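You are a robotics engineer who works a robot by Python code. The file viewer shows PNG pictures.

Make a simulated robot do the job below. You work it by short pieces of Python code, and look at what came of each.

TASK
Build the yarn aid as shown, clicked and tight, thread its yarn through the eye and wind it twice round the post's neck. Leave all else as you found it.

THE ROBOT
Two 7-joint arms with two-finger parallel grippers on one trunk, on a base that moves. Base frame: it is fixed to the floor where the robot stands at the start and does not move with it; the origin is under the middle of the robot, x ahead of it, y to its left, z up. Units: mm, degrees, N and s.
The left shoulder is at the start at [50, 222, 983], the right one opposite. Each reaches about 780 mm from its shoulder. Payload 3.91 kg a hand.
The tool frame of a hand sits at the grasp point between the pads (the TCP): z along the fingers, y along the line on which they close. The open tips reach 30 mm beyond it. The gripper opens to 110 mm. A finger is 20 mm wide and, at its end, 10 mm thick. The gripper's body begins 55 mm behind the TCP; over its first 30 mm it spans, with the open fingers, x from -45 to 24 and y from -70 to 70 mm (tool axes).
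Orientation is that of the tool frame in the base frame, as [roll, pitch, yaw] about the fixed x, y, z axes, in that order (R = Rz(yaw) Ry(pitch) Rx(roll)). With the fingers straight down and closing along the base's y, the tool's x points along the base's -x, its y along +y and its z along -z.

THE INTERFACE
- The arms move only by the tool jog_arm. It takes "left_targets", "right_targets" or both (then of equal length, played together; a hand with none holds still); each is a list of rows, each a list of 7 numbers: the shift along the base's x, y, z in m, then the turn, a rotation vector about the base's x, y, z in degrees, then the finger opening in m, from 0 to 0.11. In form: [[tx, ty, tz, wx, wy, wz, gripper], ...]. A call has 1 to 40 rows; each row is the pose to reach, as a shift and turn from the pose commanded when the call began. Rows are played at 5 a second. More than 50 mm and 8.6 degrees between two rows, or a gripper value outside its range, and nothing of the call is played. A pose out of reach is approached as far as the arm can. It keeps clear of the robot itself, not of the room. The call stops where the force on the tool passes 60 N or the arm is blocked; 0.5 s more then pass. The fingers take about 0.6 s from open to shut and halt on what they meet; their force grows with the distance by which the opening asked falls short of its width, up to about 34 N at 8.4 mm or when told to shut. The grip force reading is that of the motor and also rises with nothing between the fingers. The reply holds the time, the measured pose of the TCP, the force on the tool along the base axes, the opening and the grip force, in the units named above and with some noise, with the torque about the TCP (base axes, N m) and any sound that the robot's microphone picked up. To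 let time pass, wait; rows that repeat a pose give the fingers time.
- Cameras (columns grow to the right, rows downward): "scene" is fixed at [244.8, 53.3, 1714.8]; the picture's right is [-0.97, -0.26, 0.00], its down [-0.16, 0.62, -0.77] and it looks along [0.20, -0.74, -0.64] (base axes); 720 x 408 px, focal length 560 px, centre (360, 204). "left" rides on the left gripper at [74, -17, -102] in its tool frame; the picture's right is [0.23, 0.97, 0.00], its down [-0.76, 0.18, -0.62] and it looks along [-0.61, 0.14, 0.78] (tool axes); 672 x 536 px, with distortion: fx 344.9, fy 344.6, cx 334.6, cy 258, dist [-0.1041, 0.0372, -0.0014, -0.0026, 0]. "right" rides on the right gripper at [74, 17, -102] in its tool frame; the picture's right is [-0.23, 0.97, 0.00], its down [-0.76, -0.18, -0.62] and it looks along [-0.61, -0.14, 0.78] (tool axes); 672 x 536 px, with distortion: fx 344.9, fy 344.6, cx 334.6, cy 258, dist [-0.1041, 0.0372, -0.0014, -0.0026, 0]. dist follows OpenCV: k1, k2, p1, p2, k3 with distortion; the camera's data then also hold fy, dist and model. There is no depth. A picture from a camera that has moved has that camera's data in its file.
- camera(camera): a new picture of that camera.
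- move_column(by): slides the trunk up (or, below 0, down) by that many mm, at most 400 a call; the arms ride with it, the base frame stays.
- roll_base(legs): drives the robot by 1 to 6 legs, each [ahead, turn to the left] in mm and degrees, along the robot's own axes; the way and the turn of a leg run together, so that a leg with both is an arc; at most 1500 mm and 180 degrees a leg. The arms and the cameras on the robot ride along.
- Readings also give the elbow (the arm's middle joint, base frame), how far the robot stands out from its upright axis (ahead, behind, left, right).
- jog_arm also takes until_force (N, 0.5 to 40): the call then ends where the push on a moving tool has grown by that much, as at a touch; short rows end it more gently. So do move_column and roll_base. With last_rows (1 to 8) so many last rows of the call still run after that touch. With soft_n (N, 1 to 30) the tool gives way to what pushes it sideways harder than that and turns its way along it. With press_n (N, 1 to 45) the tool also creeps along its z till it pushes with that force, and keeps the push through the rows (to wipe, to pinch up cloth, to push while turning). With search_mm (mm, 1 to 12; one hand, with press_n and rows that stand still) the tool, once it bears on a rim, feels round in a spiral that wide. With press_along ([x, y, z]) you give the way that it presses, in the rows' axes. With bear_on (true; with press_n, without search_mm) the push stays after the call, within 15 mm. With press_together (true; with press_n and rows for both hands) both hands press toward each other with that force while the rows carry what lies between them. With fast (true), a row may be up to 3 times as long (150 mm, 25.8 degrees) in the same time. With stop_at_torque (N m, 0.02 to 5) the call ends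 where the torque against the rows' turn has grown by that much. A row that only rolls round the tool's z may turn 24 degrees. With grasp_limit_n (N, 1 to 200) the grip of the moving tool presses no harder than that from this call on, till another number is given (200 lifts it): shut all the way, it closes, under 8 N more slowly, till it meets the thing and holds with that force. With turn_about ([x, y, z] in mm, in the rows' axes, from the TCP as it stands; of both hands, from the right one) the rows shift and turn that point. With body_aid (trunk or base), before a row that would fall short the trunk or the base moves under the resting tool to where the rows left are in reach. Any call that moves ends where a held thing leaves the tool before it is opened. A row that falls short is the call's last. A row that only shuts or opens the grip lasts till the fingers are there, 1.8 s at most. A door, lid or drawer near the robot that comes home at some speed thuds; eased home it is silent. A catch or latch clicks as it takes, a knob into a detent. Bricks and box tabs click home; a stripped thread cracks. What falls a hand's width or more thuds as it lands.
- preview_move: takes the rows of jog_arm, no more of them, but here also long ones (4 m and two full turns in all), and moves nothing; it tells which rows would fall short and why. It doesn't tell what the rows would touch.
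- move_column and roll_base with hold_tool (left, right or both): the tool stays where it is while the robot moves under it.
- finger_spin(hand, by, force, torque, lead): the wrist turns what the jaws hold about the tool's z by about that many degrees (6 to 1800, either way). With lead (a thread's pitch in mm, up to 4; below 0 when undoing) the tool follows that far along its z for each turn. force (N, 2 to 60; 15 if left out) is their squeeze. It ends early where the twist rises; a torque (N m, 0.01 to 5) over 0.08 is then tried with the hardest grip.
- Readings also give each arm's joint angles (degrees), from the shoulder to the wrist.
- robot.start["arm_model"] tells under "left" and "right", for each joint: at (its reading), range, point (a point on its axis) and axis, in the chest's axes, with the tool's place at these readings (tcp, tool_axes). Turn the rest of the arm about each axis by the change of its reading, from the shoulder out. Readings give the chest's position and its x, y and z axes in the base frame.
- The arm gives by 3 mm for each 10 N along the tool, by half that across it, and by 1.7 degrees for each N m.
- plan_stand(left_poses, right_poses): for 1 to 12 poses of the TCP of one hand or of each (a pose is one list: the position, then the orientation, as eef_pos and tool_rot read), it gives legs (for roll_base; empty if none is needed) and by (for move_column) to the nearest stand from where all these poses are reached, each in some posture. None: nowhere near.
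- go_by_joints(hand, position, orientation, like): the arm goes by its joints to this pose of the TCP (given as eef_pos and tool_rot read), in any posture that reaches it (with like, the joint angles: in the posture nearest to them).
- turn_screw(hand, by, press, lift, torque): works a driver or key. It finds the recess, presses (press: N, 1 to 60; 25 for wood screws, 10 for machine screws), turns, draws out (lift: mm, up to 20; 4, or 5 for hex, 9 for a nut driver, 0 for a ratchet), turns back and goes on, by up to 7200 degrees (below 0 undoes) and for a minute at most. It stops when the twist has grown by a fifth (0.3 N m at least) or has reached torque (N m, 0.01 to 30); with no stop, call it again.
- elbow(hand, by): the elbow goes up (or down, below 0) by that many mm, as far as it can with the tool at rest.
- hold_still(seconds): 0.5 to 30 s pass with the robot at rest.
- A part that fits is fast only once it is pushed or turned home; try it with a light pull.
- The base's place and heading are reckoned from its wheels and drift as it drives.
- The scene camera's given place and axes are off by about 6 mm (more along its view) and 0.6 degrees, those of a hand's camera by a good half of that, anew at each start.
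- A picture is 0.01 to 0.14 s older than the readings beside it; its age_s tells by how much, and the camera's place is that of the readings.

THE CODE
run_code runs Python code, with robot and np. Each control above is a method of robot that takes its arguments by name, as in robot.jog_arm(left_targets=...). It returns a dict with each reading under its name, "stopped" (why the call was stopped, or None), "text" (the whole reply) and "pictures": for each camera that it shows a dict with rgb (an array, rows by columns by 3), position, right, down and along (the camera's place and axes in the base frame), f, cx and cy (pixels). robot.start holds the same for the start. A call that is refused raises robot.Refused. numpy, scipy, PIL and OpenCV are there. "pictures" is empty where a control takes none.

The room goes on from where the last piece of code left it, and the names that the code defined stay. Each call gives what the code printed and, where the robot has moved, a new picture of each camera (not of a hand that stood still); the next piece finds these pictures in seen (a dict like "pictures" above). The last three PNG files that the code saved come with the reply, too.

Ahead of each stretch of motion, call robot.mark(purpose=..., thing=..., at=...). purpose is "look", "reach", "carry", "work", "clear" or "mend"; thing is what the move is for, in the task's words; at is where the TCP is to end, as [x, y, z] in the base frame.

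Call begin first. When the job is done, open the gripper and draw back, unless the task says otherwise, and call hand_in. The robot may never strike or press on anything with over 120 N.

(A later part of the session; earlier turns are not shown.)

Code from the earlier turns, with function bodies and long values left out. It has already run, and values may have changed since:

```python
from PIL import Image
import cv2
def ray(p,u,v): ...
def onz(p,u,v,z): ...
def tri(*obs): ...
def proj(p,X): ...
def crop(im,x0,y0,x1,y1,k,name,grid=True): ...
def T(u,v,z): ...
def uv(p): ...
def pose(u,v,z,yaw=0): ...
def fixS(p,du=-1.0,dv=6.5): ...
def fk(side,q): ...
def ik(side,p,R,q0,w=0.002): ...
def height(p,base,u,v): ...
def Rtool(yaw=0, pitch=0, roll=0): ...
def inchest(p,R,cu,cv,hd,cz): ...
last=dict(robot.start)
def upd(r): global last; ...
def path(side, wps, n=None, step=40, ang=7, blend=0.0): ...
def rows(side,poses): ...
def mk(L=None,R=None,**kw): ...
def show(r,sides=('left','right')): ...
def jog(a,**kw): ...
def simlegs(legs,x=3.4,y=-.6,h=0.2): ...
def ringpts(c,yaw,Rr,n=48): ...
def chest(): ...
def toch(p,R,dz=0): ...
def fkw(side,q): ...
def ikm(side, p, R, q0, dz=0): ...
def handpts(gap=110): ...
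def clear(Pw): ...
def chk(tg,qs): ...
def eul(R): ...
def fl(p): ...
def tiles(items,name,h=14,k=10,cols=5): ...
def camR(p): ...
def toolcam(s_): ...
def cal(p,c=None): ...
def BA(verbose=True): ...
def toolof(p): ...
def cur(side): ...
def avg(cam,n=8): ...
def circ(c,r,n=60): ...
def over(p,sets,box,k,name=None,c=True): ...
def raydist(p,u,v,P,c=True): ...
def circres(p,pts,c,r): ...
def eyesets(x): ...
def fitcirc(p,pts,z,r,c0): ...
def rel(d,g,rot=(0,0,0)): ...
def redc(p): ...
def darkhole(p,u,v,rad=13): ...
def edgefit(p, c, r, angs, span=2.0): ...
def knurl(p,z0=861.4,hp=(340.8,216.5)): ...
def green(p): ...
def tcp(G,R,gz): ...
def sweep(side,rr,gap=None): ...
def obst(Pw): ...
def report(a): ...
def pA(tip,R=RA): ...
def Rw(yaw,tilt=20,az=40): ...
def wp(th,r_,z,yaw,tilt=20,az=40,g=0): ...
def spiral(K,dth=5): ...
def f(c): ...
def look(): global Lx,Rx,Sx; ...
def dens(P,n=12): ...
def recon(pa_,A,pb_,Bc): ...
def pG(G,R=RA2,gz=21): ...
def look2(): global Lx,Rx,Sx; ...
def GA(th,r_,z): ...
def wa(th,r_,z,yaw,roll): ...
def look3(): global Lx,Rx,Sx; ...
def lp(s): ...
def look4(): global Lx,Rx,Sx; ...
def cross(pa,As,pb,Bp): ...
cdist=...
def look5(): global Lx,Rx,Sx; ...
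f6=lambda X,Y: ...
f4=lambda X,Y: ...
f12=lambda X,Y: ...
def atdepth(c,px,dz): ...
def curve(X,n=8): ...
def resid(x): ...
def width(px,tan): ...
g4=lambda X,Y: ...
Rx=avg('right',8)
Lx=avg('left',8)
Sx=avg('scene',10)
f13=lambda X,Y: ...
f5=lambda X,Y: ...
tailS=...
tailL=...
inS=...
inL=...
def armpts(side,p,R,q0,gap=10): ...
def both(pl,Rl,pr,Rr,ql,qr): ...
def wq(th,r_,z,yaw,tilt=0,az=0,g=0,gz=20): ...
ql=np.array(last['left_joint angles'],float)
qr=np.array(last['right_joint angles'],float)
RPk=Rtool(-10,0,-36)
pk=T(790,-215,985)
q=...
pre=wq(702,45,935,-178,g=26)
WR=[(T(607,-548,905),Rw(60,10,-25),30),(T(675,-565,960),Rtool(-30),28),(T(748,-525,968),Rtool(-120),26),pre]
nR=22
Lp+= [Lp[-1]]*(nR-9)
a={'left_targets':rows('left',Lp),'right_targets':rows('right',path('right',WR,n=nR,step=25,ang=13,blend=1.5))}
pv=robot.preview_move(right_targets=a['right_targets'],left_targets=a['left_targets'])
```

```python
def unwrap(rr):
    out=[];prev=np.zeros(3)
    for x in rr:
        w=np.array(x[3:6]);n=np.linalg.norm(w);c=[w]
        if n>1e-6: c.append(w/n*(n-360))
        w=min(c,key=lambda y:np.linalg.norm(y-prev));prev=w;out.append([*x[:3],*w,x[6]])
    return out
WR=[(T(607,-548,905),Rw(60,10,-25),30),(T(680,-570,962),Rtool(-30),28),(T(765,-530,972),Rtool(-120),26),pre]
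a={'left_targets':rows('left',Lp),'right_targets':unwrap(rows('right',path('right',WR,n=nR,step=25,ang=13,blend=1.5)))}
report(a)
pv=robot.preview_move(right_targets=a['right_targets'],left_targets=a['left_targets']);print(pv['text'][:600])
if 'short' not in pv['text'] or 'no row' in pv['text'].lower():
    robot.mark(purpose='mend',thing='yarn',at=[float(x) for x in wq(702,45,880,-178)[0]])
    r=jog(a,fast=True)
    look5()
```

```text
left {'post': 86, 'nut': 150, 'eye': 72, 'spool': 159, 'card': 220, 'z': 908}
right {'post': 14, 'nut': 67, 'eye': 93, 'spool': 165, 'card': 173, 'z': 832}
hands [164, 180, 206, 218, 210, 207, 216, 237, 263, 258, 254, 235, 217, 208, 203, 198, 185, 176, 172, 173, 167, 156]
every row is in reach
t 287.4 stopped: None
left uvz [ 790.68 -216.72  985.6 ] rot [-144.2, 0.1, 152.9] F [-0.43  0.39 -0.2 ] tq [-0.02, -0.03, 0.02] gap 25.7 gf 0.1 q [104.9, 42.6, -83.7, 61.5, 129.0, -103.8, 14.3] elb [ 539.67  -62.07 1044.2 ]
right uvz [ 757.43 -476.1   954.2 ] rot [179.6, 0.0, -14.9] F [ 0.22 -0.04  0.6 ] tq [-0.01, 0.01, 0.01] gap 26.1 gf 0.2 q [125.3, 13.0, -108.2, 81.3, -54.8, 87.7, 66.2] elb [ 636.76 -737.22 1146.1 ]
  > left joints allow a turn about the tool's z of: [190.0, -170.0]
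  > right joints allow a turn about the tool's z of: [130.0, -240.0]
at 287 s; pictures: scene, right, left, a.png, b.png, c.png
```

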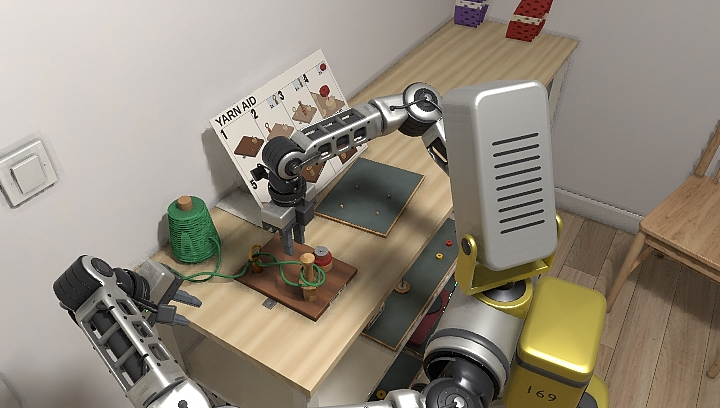

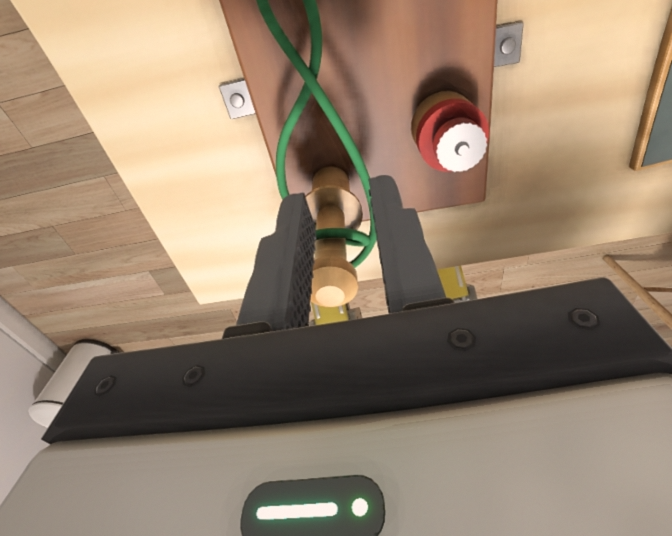

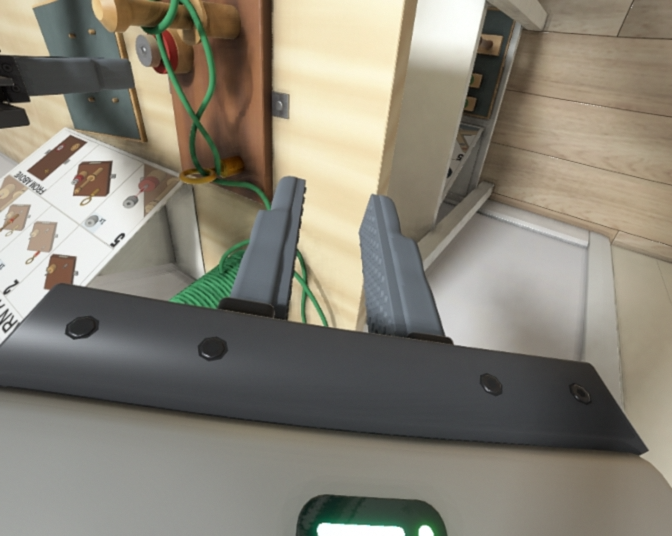

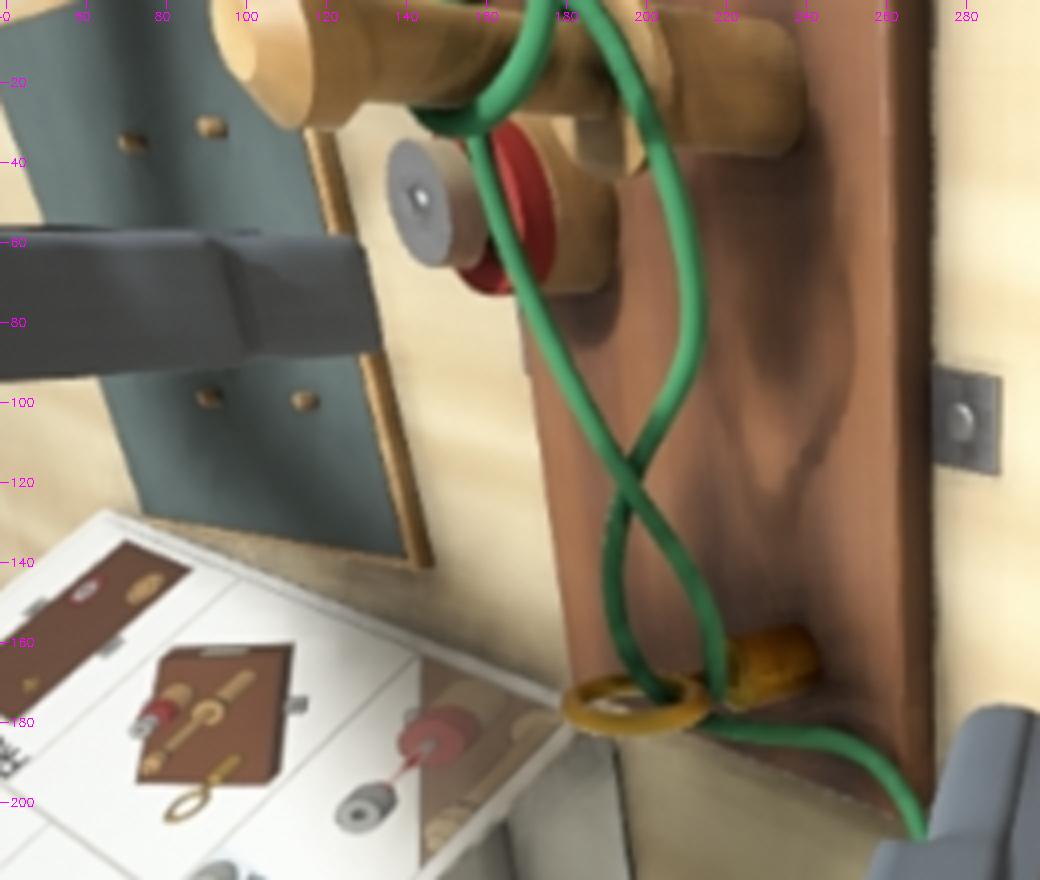

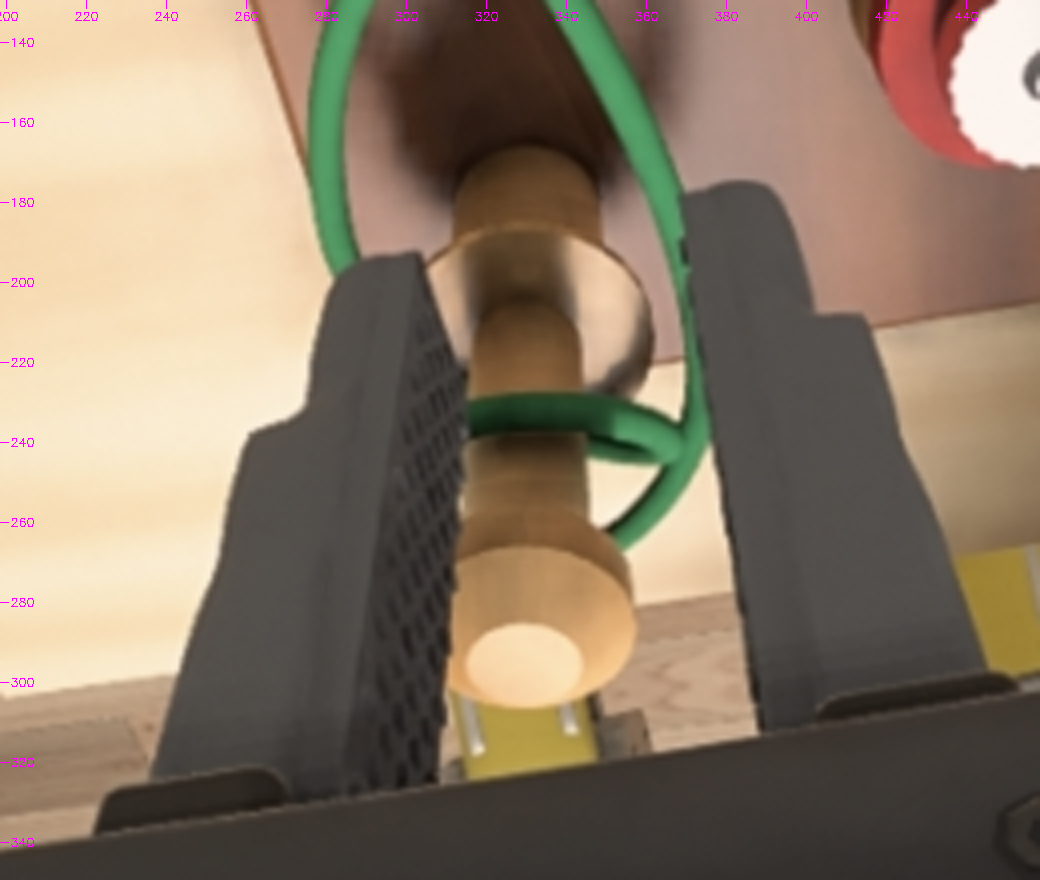

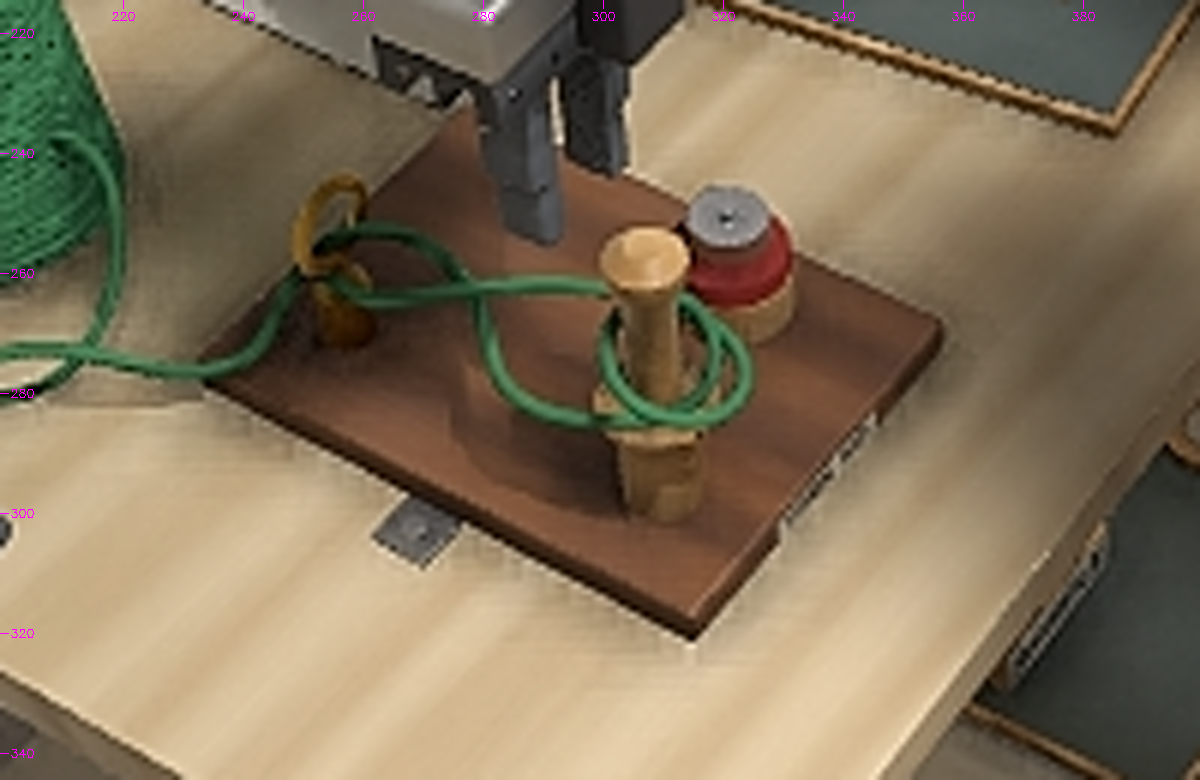

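```python
crop(Rx,230,0,410,280,4,'a.png')
g4=lambda X,Y:(39+X/4-.5,Y/4-.5)
c=proj(cal(Lx),T(715,-462,880))[0].astype(int);x0=int(np.clip(c[0]-130,0,672-260));print(x0)
g4=lambda X,Y:(x0+X/4-.5,Y/4-.5)
tailL=[g4(*x) for x in[(478,140),(490,200),(520,280),(560,360),(605,440),(650,515),(695,590),(715,650),(715,700)]]
inL=[g4(*x) for x in[(595,10),(630,80),(665,170),(690,260),(692,340),(670,405),(635,475),(614,550),(615,620),(640,675),(665,700)]]
tailR=[(262,2),(274,28),(292,55),(312,83),(330,113),(347,143),(360,168),(369,195),(372,220),(370,242),(360,257)]
inR=[(312,3),(316,35),(313,70),(301,100),(287,130),(280,160),(282,190)]
cross(Lx,tailL,Rx,tailR);print();cross(Lx,inL,Rx,inR)
```

```text
39
(158.0, 34.5) [([370.0, 199.0], [731.0, -489.0, 877.0], -0.8)]
(161.0, 49.5) [([365.0, 180.0], [743.0, -488.0, 876.0], -0.0)]
(168.5, 69.5) [([353.0, 154.0], [759.0, -484.0, 874.0], -0.6)]
(178.5, 89.5) [([336.0, 123.0], [776.0, -478.0, 870.0], -0.4)]
(189.75, 109.5) [([316.0, 89.0], [794.0, -471.0, 865.0], -0.3)]
(201.0, 128.25) [([293.0, 57.0], [811.0, -463.0, 861.0], -0.9)]
(212.25, 147.0) [([269.0, 18.0], [829.0, -455.0, 855.0], -0.2)]
(217.25, 162.0) [([262.0, 2.0], [840.0, -452.0, 853.0], -8.5)]
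(217.25, 174.5) [([262.0, 2.0], [846.0, -450.0, 857.0], -20.8)]

(187.25, 2.0) [([282.0, 190.0], [723.0, -440.0, 868.0], 35.4)]
(196.0, 19.5) [([282.0, 190.0], [729.0, -439.0, 866.0], 22.7)]
(204.75, 42.0) [([282.0, 190.0], [737.0, -437.0, 864.0], 6.0)]
(211.0, 64.5) [([280.0, 171.0], [751.0, -438.0, 861.0], -0.6)]
(211.5, 84.5) [([284.0, 139.0], [769.0, -445.0, 857.0], -0.5)]
(206.0, 100.75) [([298.0, 107.0], [785.0, -458.0, 855.0], -0.6)]
(197.25, 118.25) [([313.0, 68.0], [803.0, -471.0, 858.0], -0.6)]
(192.0, 137.0) [([315.0, 26.0], [822.0, -477.0, 862.0], -0.6)]
(192.25, 154.5) [([312.0, 3.0], [835.0, -476.0, 866.0], -8.7)]
(198.5, 168.25) [([312.0, 3.0], [842.0, -473.0, 864.0], -23.6)]
(204.75, 174.5) [([312.0, 3.0], [845.0, -471.0, 860.0], -31.4)]
at 287 s; pictures: a.png
```

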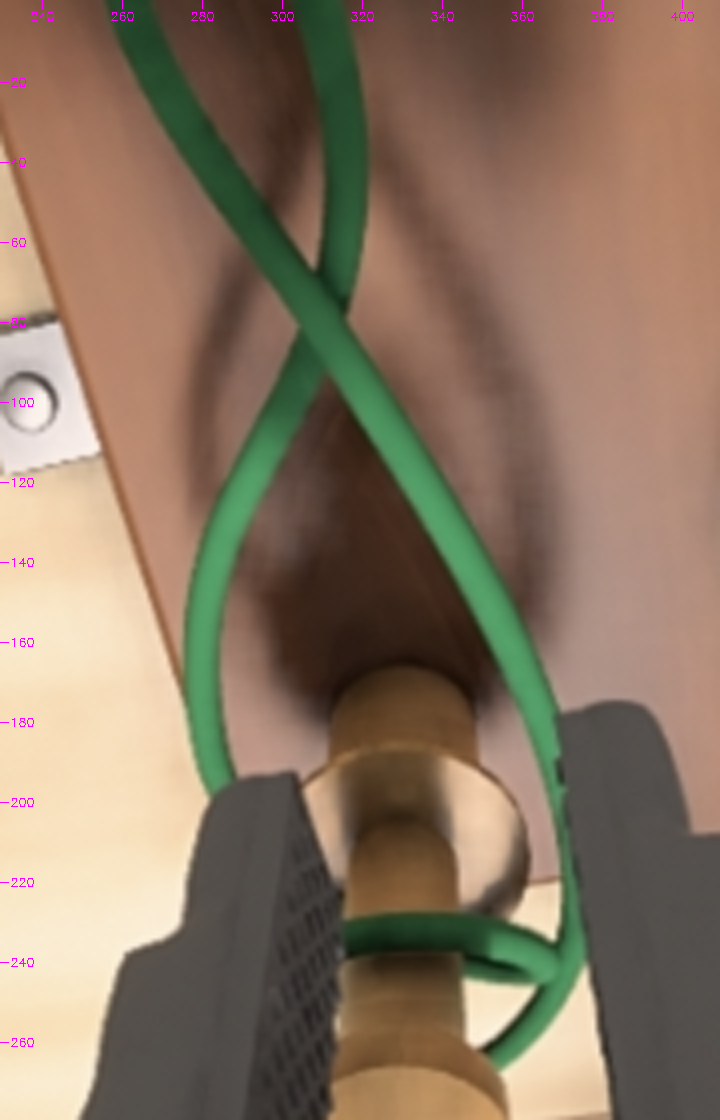

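```python
g0=wq(690.6,45.6,874.5,-166,g=18)
a=mk(R=[(g0[0]+T(0,0,28),Rtool(-169),22),g0],step=17,ang=6,blend=0.5)
a['right_targets']+=rows('right',[(g0[0],g0[1],0)]*2)
report(a)
robot.mark(purpose='reach',thing='yarn',at=[float(x) for x in g0[0]])
r=jog(a,grasp_limit_n=20)
look5()
```

```text
right {'post': 5, 'nut': 25, 'eye': 84, 'spool': 134, 'card': 152, 'z': 865}
hands [156, 159, 160, 160, 160, 160]
t 289.4 stopped: None
right uvz [ 753.16 -486.16  894.5 ] rot [179.8, -0.4, -2.7] F [ 0.65 -0.43  0.  ] tq [0.0, -0.02, -0.01] gap 4.6 gf 19.8 q [119.8, 16.4, -109.6, 89.7, -61.5, 81.0, 58.2] elb [ 647.03 -751.88 1119.9 ]
  > right joints allow a turn about the tool's z of: [140.0, -230.0]
at 289 s; pictures: scene, right, a.png, b.png, c.png
```

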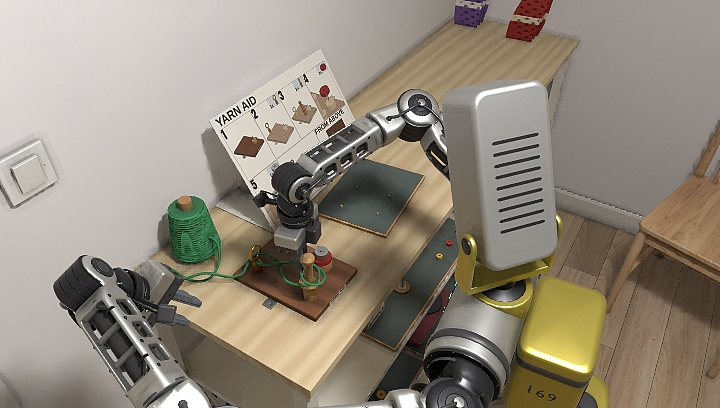

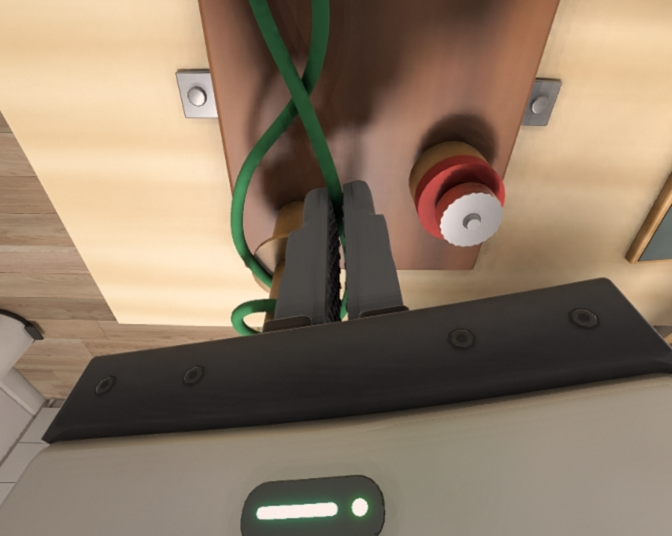

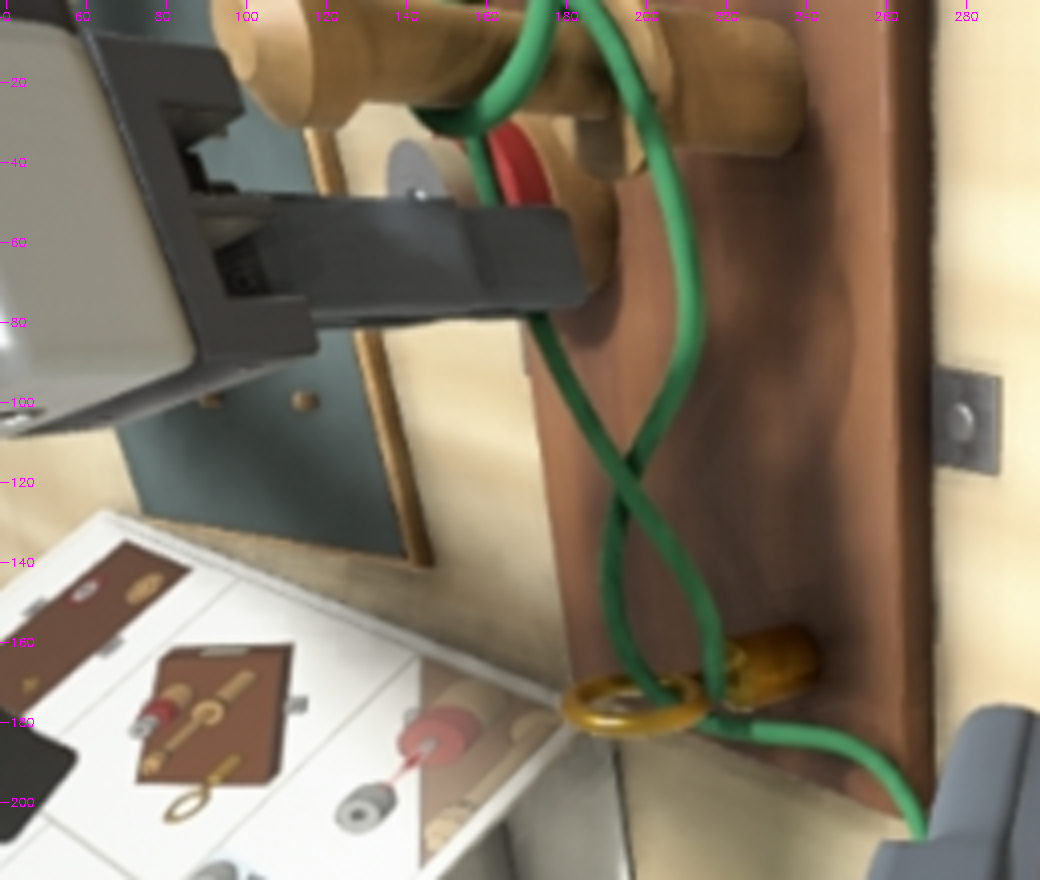

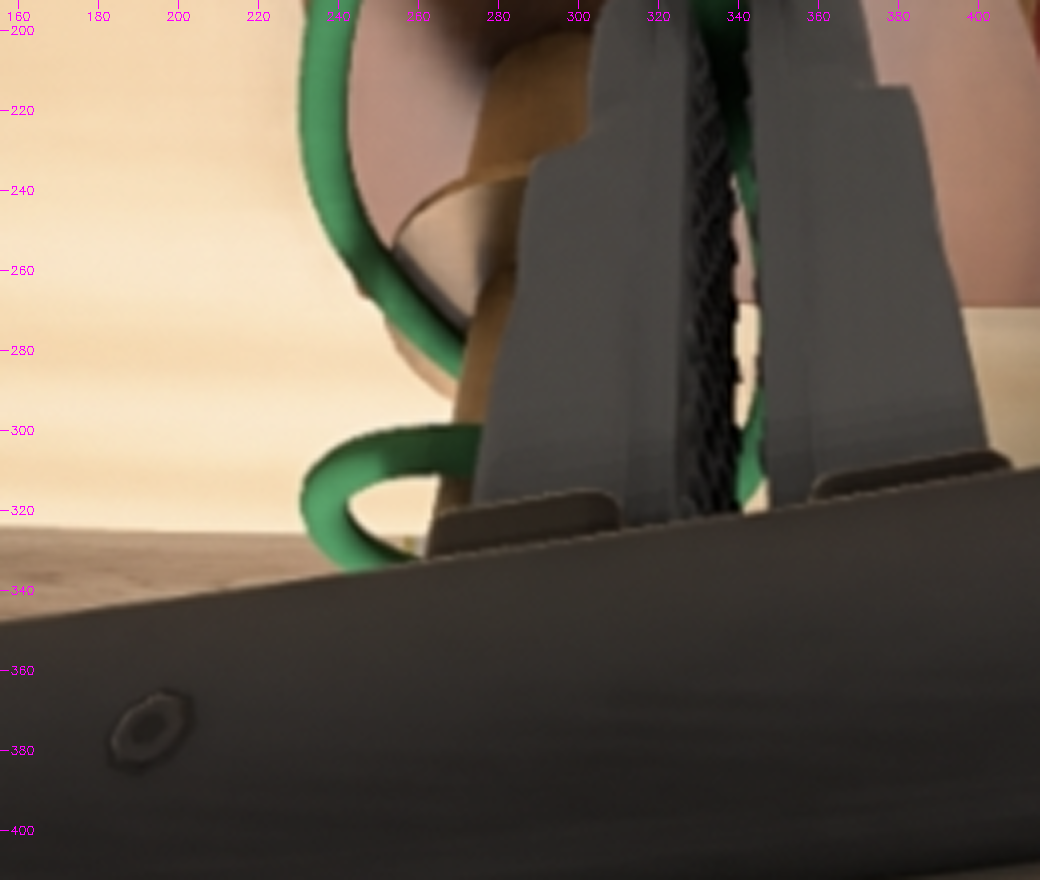

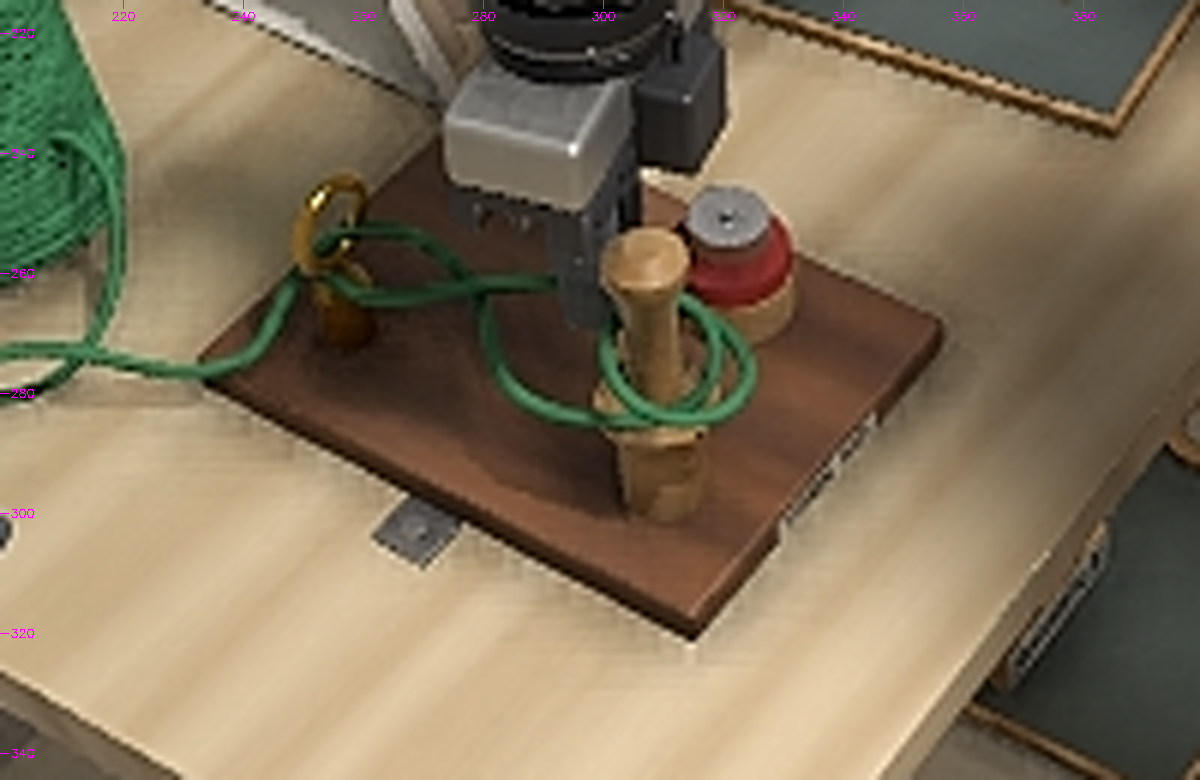

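```python
from scipy.interpolate import PchipInterpolator
K=np.array([(690,45,874.5,-166,0),(720,46,885,-140,0),(750,48,895,-114,0),(810,52,899,-59,0),(870,58,897,-3,3),(910,66,894,32,7),(950,76,891,62,10)],float)
f=PchipInterpolator(K[:,0],K[:,1:])
ps=[wq(t_,*f(t_),-20) for t_ in np.linspace(690,950,33)[1:]]
a={'right_targets':unwrap(rows('right',ps))}
report(a)
pv=robot.preview_move(right_targets=a['right_targets']);print(pv['text'][:300])
if 'every row' in pv['text']:
    robot.mark(purpose='work',thing='yarn',at=[float(x) for x in ps[-1][0]])
    r=jog(a)
    look5()
```

```text
right {'post': 10, 'nut': 38, 'eye': 74, 'spool': 126, 'card': 162, 'z': 868}
hands [156, 141, 126, 111, 99, 91, 86, 84, 84, 78, 71, 68, 73, 85, 102, 101, 104, 112, 120, 123, 125, 130, 138, 149, 162, 175, 189, 203, 217, 229, 239, 246]
every row is in reach
t 296.3 stopped: None
right uvz [ 662.62 -519.45  909.5 ] rot [-169.8, 1.3, -134.9] F [0.71 0.42 0.2 ] tq [0.0, 0.0, -0.02] gap 4.6 gf 19.9 q [107.2, 25.0, -84.0, 117.2, -78.9, 99.7, -142.9] elb [ 660.37 -790.16 1065.8 ]
  > right joints allow a turn about the tool's z of: [350.0, -30.0]
at 296 s; pictures: scene, right, a.png, b.png, c.png
```

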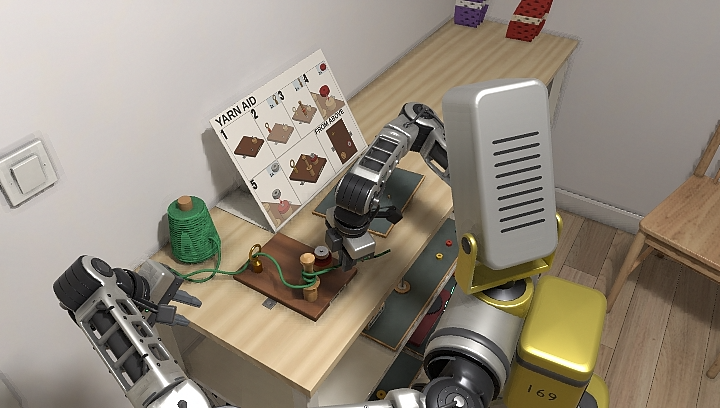

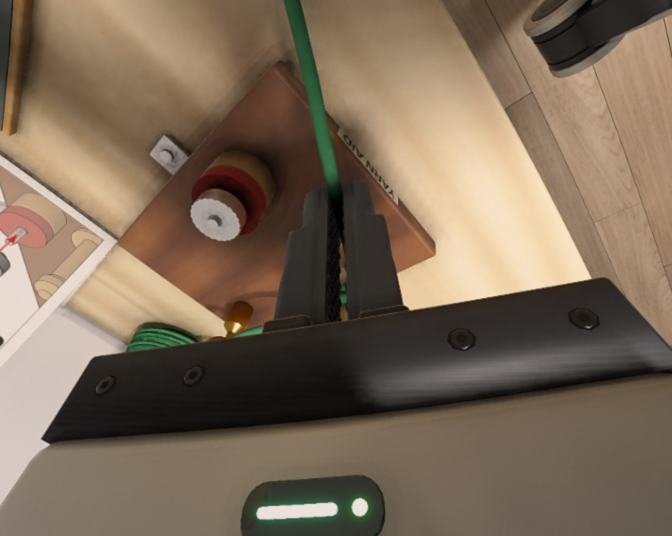

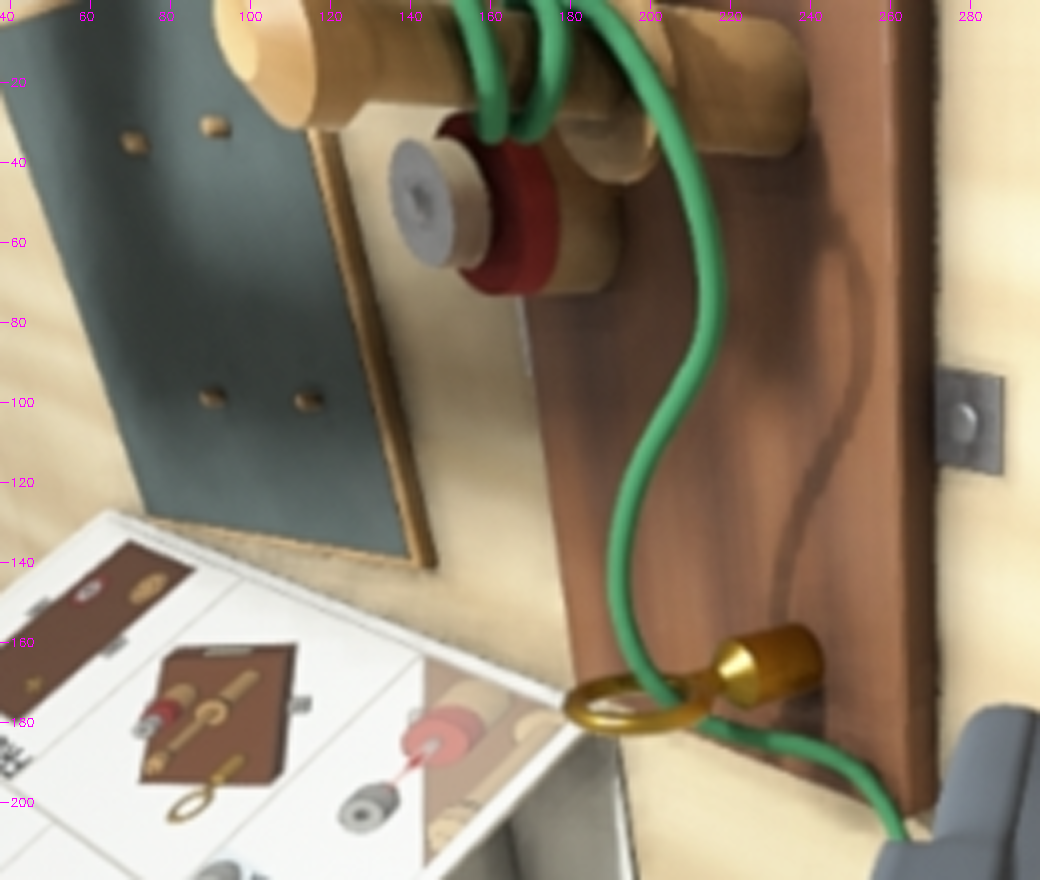

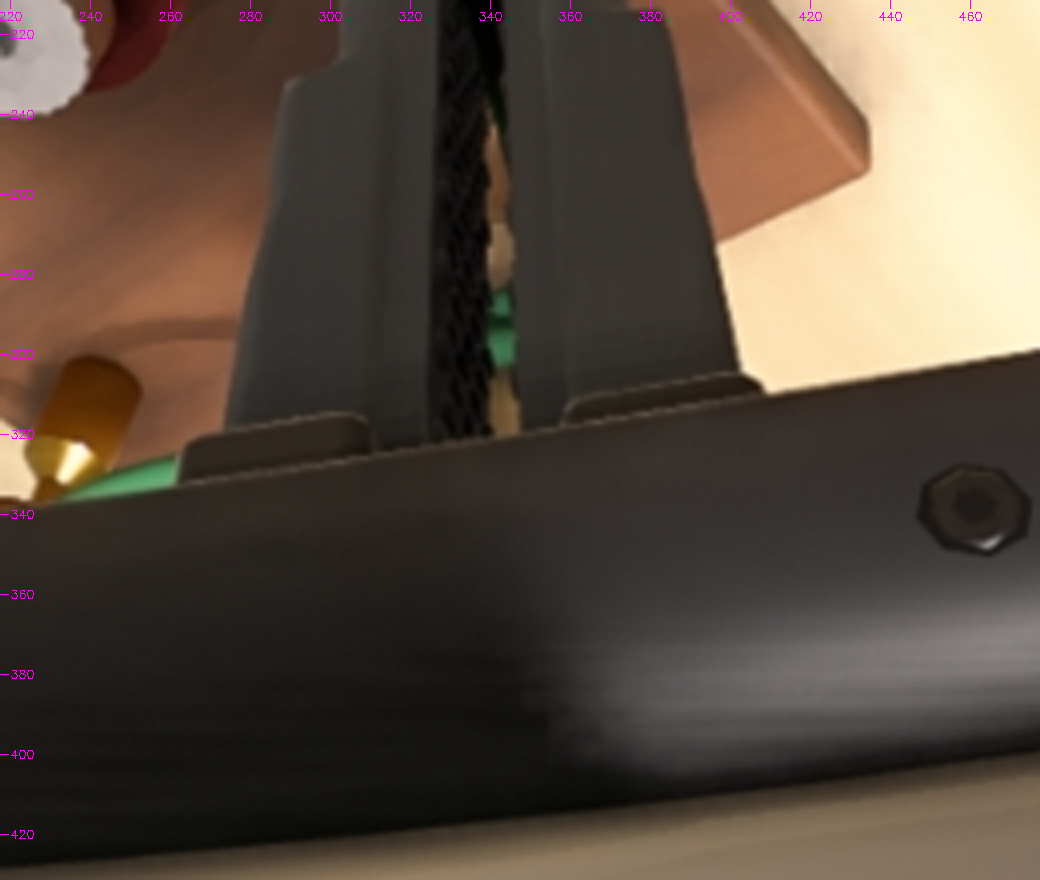

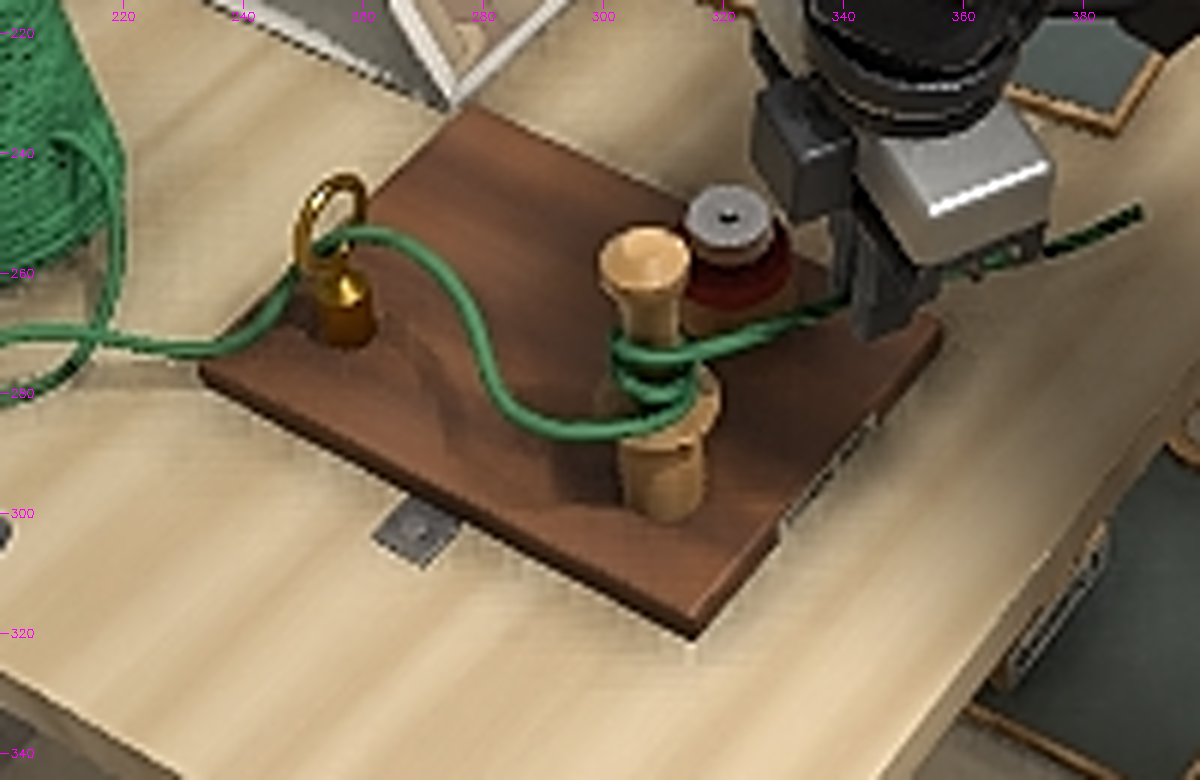

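```python
import datetime;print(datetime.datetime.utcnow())
Sa=avg('scene',10);La_=avg('left',6);Ra_=avg('right',6)
log=[]
for sec in(8,8,8,8,8):
    r=upd(robot.hold_still(seconds=sec))
    if not log: print(r['text'])
    print(r.get('clock'),uv(np.array(r['right_wrist_force'])).round(2),r['right_torque'],uv(np.array(r['left_wrist_force'])).round(2));log.append(r)
Sb=avg('scene',10);Lb_=avg('left',6);Rb_=avg('right',6)
def diffim(a,b,box,k):
    x0,y0,x1,y1=box;A_=a['rgb'][y0:y1,x0:x1].astype(float).mean(2);B_=b['rgb'][y0:y1,x0:x1].astype(float).mean(2)
    return cv2.resize(np.clip(np.stack([A_,B_,B_],2)*1.3,0,255).astype(np.uint8),None,fx=k,fy=k,interpolation=cv2.INTER_CUBIC)
Image.fromarray(diffim(Sa,Sb,(130,225,410,320),5)).save('a.png');Image.fromarray(diffim(La_,Lb_,(90,0,300,220),5)).save('b.png');Image.fromarray(diffim(Ra_,Rb_,(240,0,400,220),5)).save('c.png')
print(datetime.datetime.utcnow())
```

```text
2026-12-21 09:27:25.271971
clock: 304.3
left_eef_pos: [694.3, -436.2, 985.5]
left_tool_rot: [-144.2, 0.1, 152.9]
left_wrist_force: [0.2, 0.2, 0.0]
left_mean force: [0.12, 0.02, 0.07]
left_torque: [0.01, 0.0, -0.01]
left_finger_gap: 25.7
left_grip_force: 0.0
left_joint angles: [104.6, 42.7, -83.8, 61.8, 128.9, -103.5, 14.2]
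left_elbow: [499.2, -217.2, 1044.6]
right_eef_pos: [483.9, -689.2, 909.3]
right_tool_rot: [-169.8, 1.3, -134.9]
right_wrist_force: [-0.3, -0.9, 1.0]
right_mean force: [0.22, 0.14, 0.0]
right_torque: [0.03, -0.02, 0.04]
right_finger_gap: 4.6
right_grip_force: 19.8
right_joint angles: [107.2, 25.0, -83.9, 117.3, -78.8, 99.7, -142.8]
right_elbow: [403.8, -947.3, 1065.8]
trunk travel left (down, up): [-224.0, 258.0]
robot x, y, heading: [155.8, -568.8, -10.6]
stands out: [587.0, 293.0, 471.0, 387.0]
chest position: [155.2, -567.4, 983.4]
chest axes: [[0.983, -0.1835, 0.0], [0.1835, 0.983, 0.0], [0.0, 0.0, 1.0]]
304.3 [-0.03 -0.95  1.  ] [0.03, -0.02, 0.04] [0.13 0.25 0.  ]
312.3 [-0.74 -0.33  0.  ] [0.01, -0.04, -0.03] [ 0.08 -0.6  -0.2 ]
320.3 [ 0.34 -0.42 -0.2 ] [-0.01, -0.02, 0.01] [-0.14  0.79  0.7 ]
328.3 [-0.33 -0.31  0.5 ] [-0.02, 0.0, 0.02] [ 0.72 -0.31 -0.2 ]
336.3 [-0.27  0.55 -0.3 ] [0.0, -0.03, 0.04] [-0.31  0.33  0.4 ]
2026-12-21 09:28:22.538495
at 336 s; pictures: scene, a.png, b.png, c.png
```

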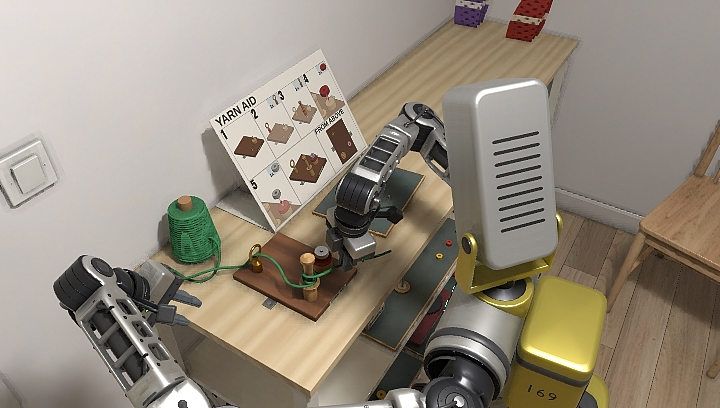

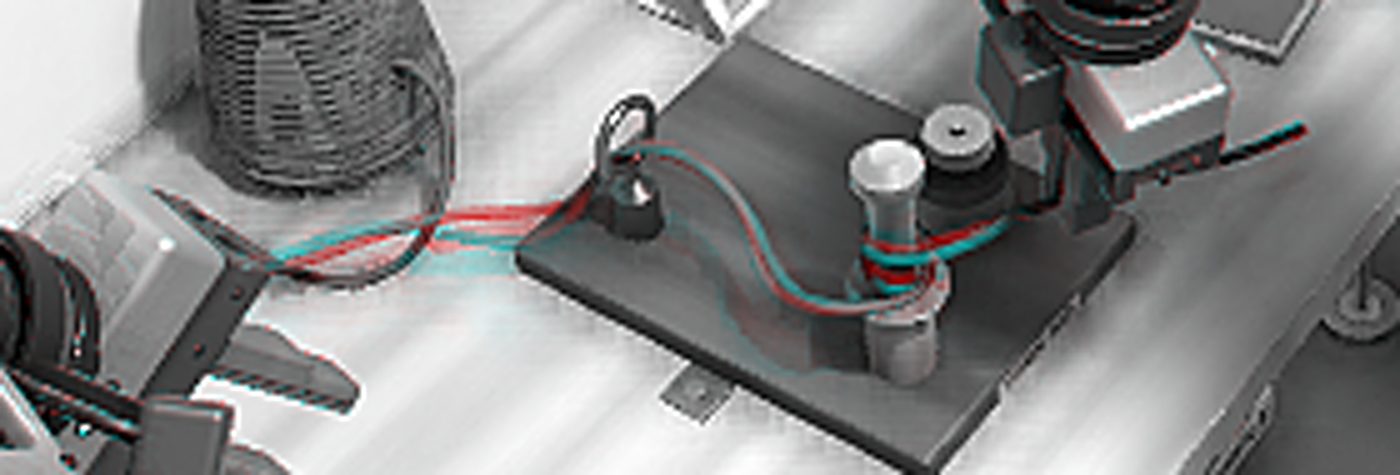

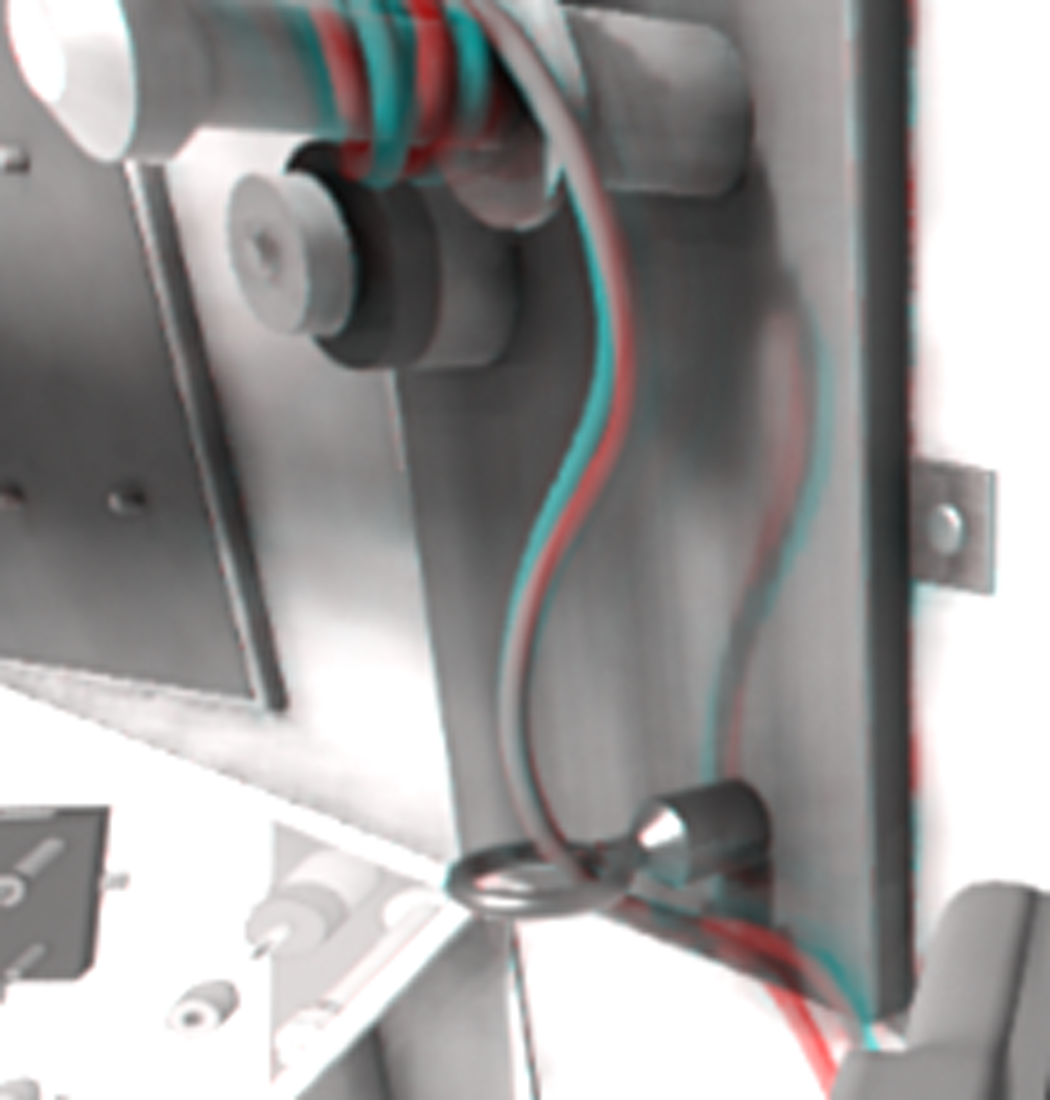

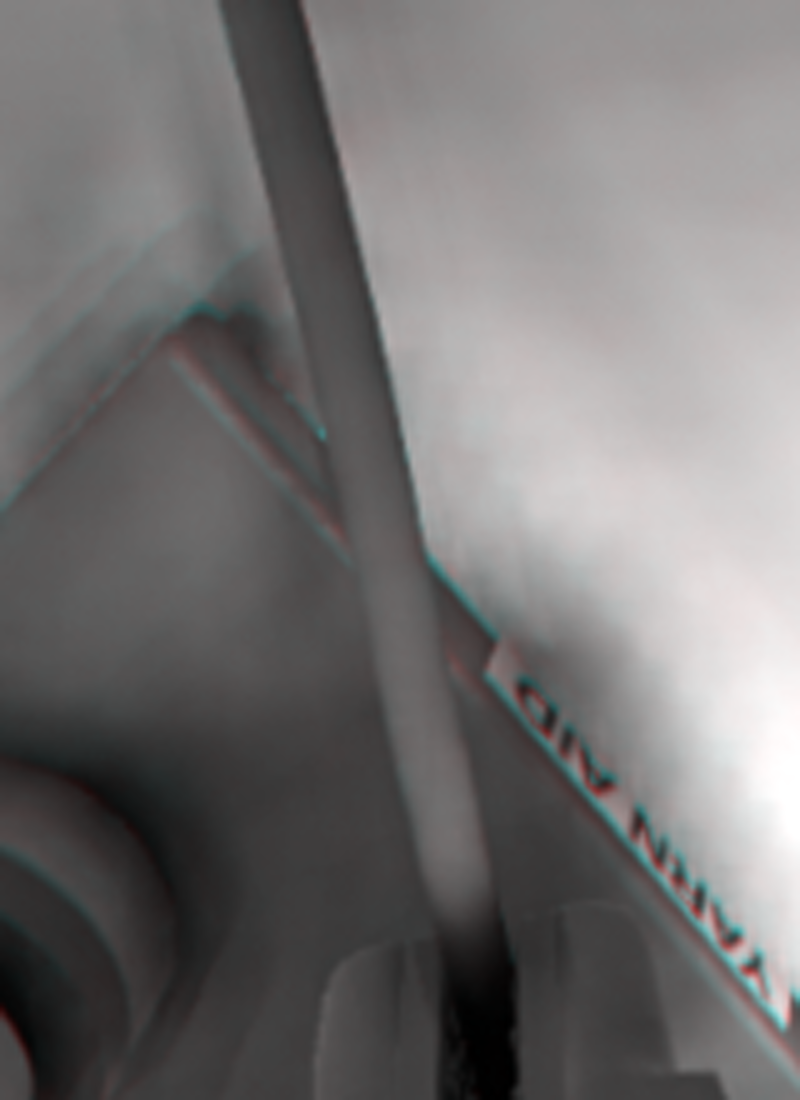

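```python
for r_ in log: print(r_['clock'],uv(np.array(r_['right_mean force'])).round(2),uv(np.array(r_['left_mean force'])).round(2))
crop(Sb,240,235,400,310,8,'a.png');crop(Lb_,90,0,300,220,5,'b.png')
```

```text
304.3 [0.17 0.2  0.  ] [0.11 0.05 0.07]
312.3 [0.03 0.09 0.05] [-0.12 -0.08 -0.02]
320.3 [0.01 0.16 0.08] [-0.01  0.08 -0.02]
328.3 [0.02 0.15 0.  ] [0.01 0.03 0.  ]
336.3 [ 0.08  0.17 -0.14] [-0.07 -0.06 -0.03]
at 336 s; pictures: a.png, b.png
```

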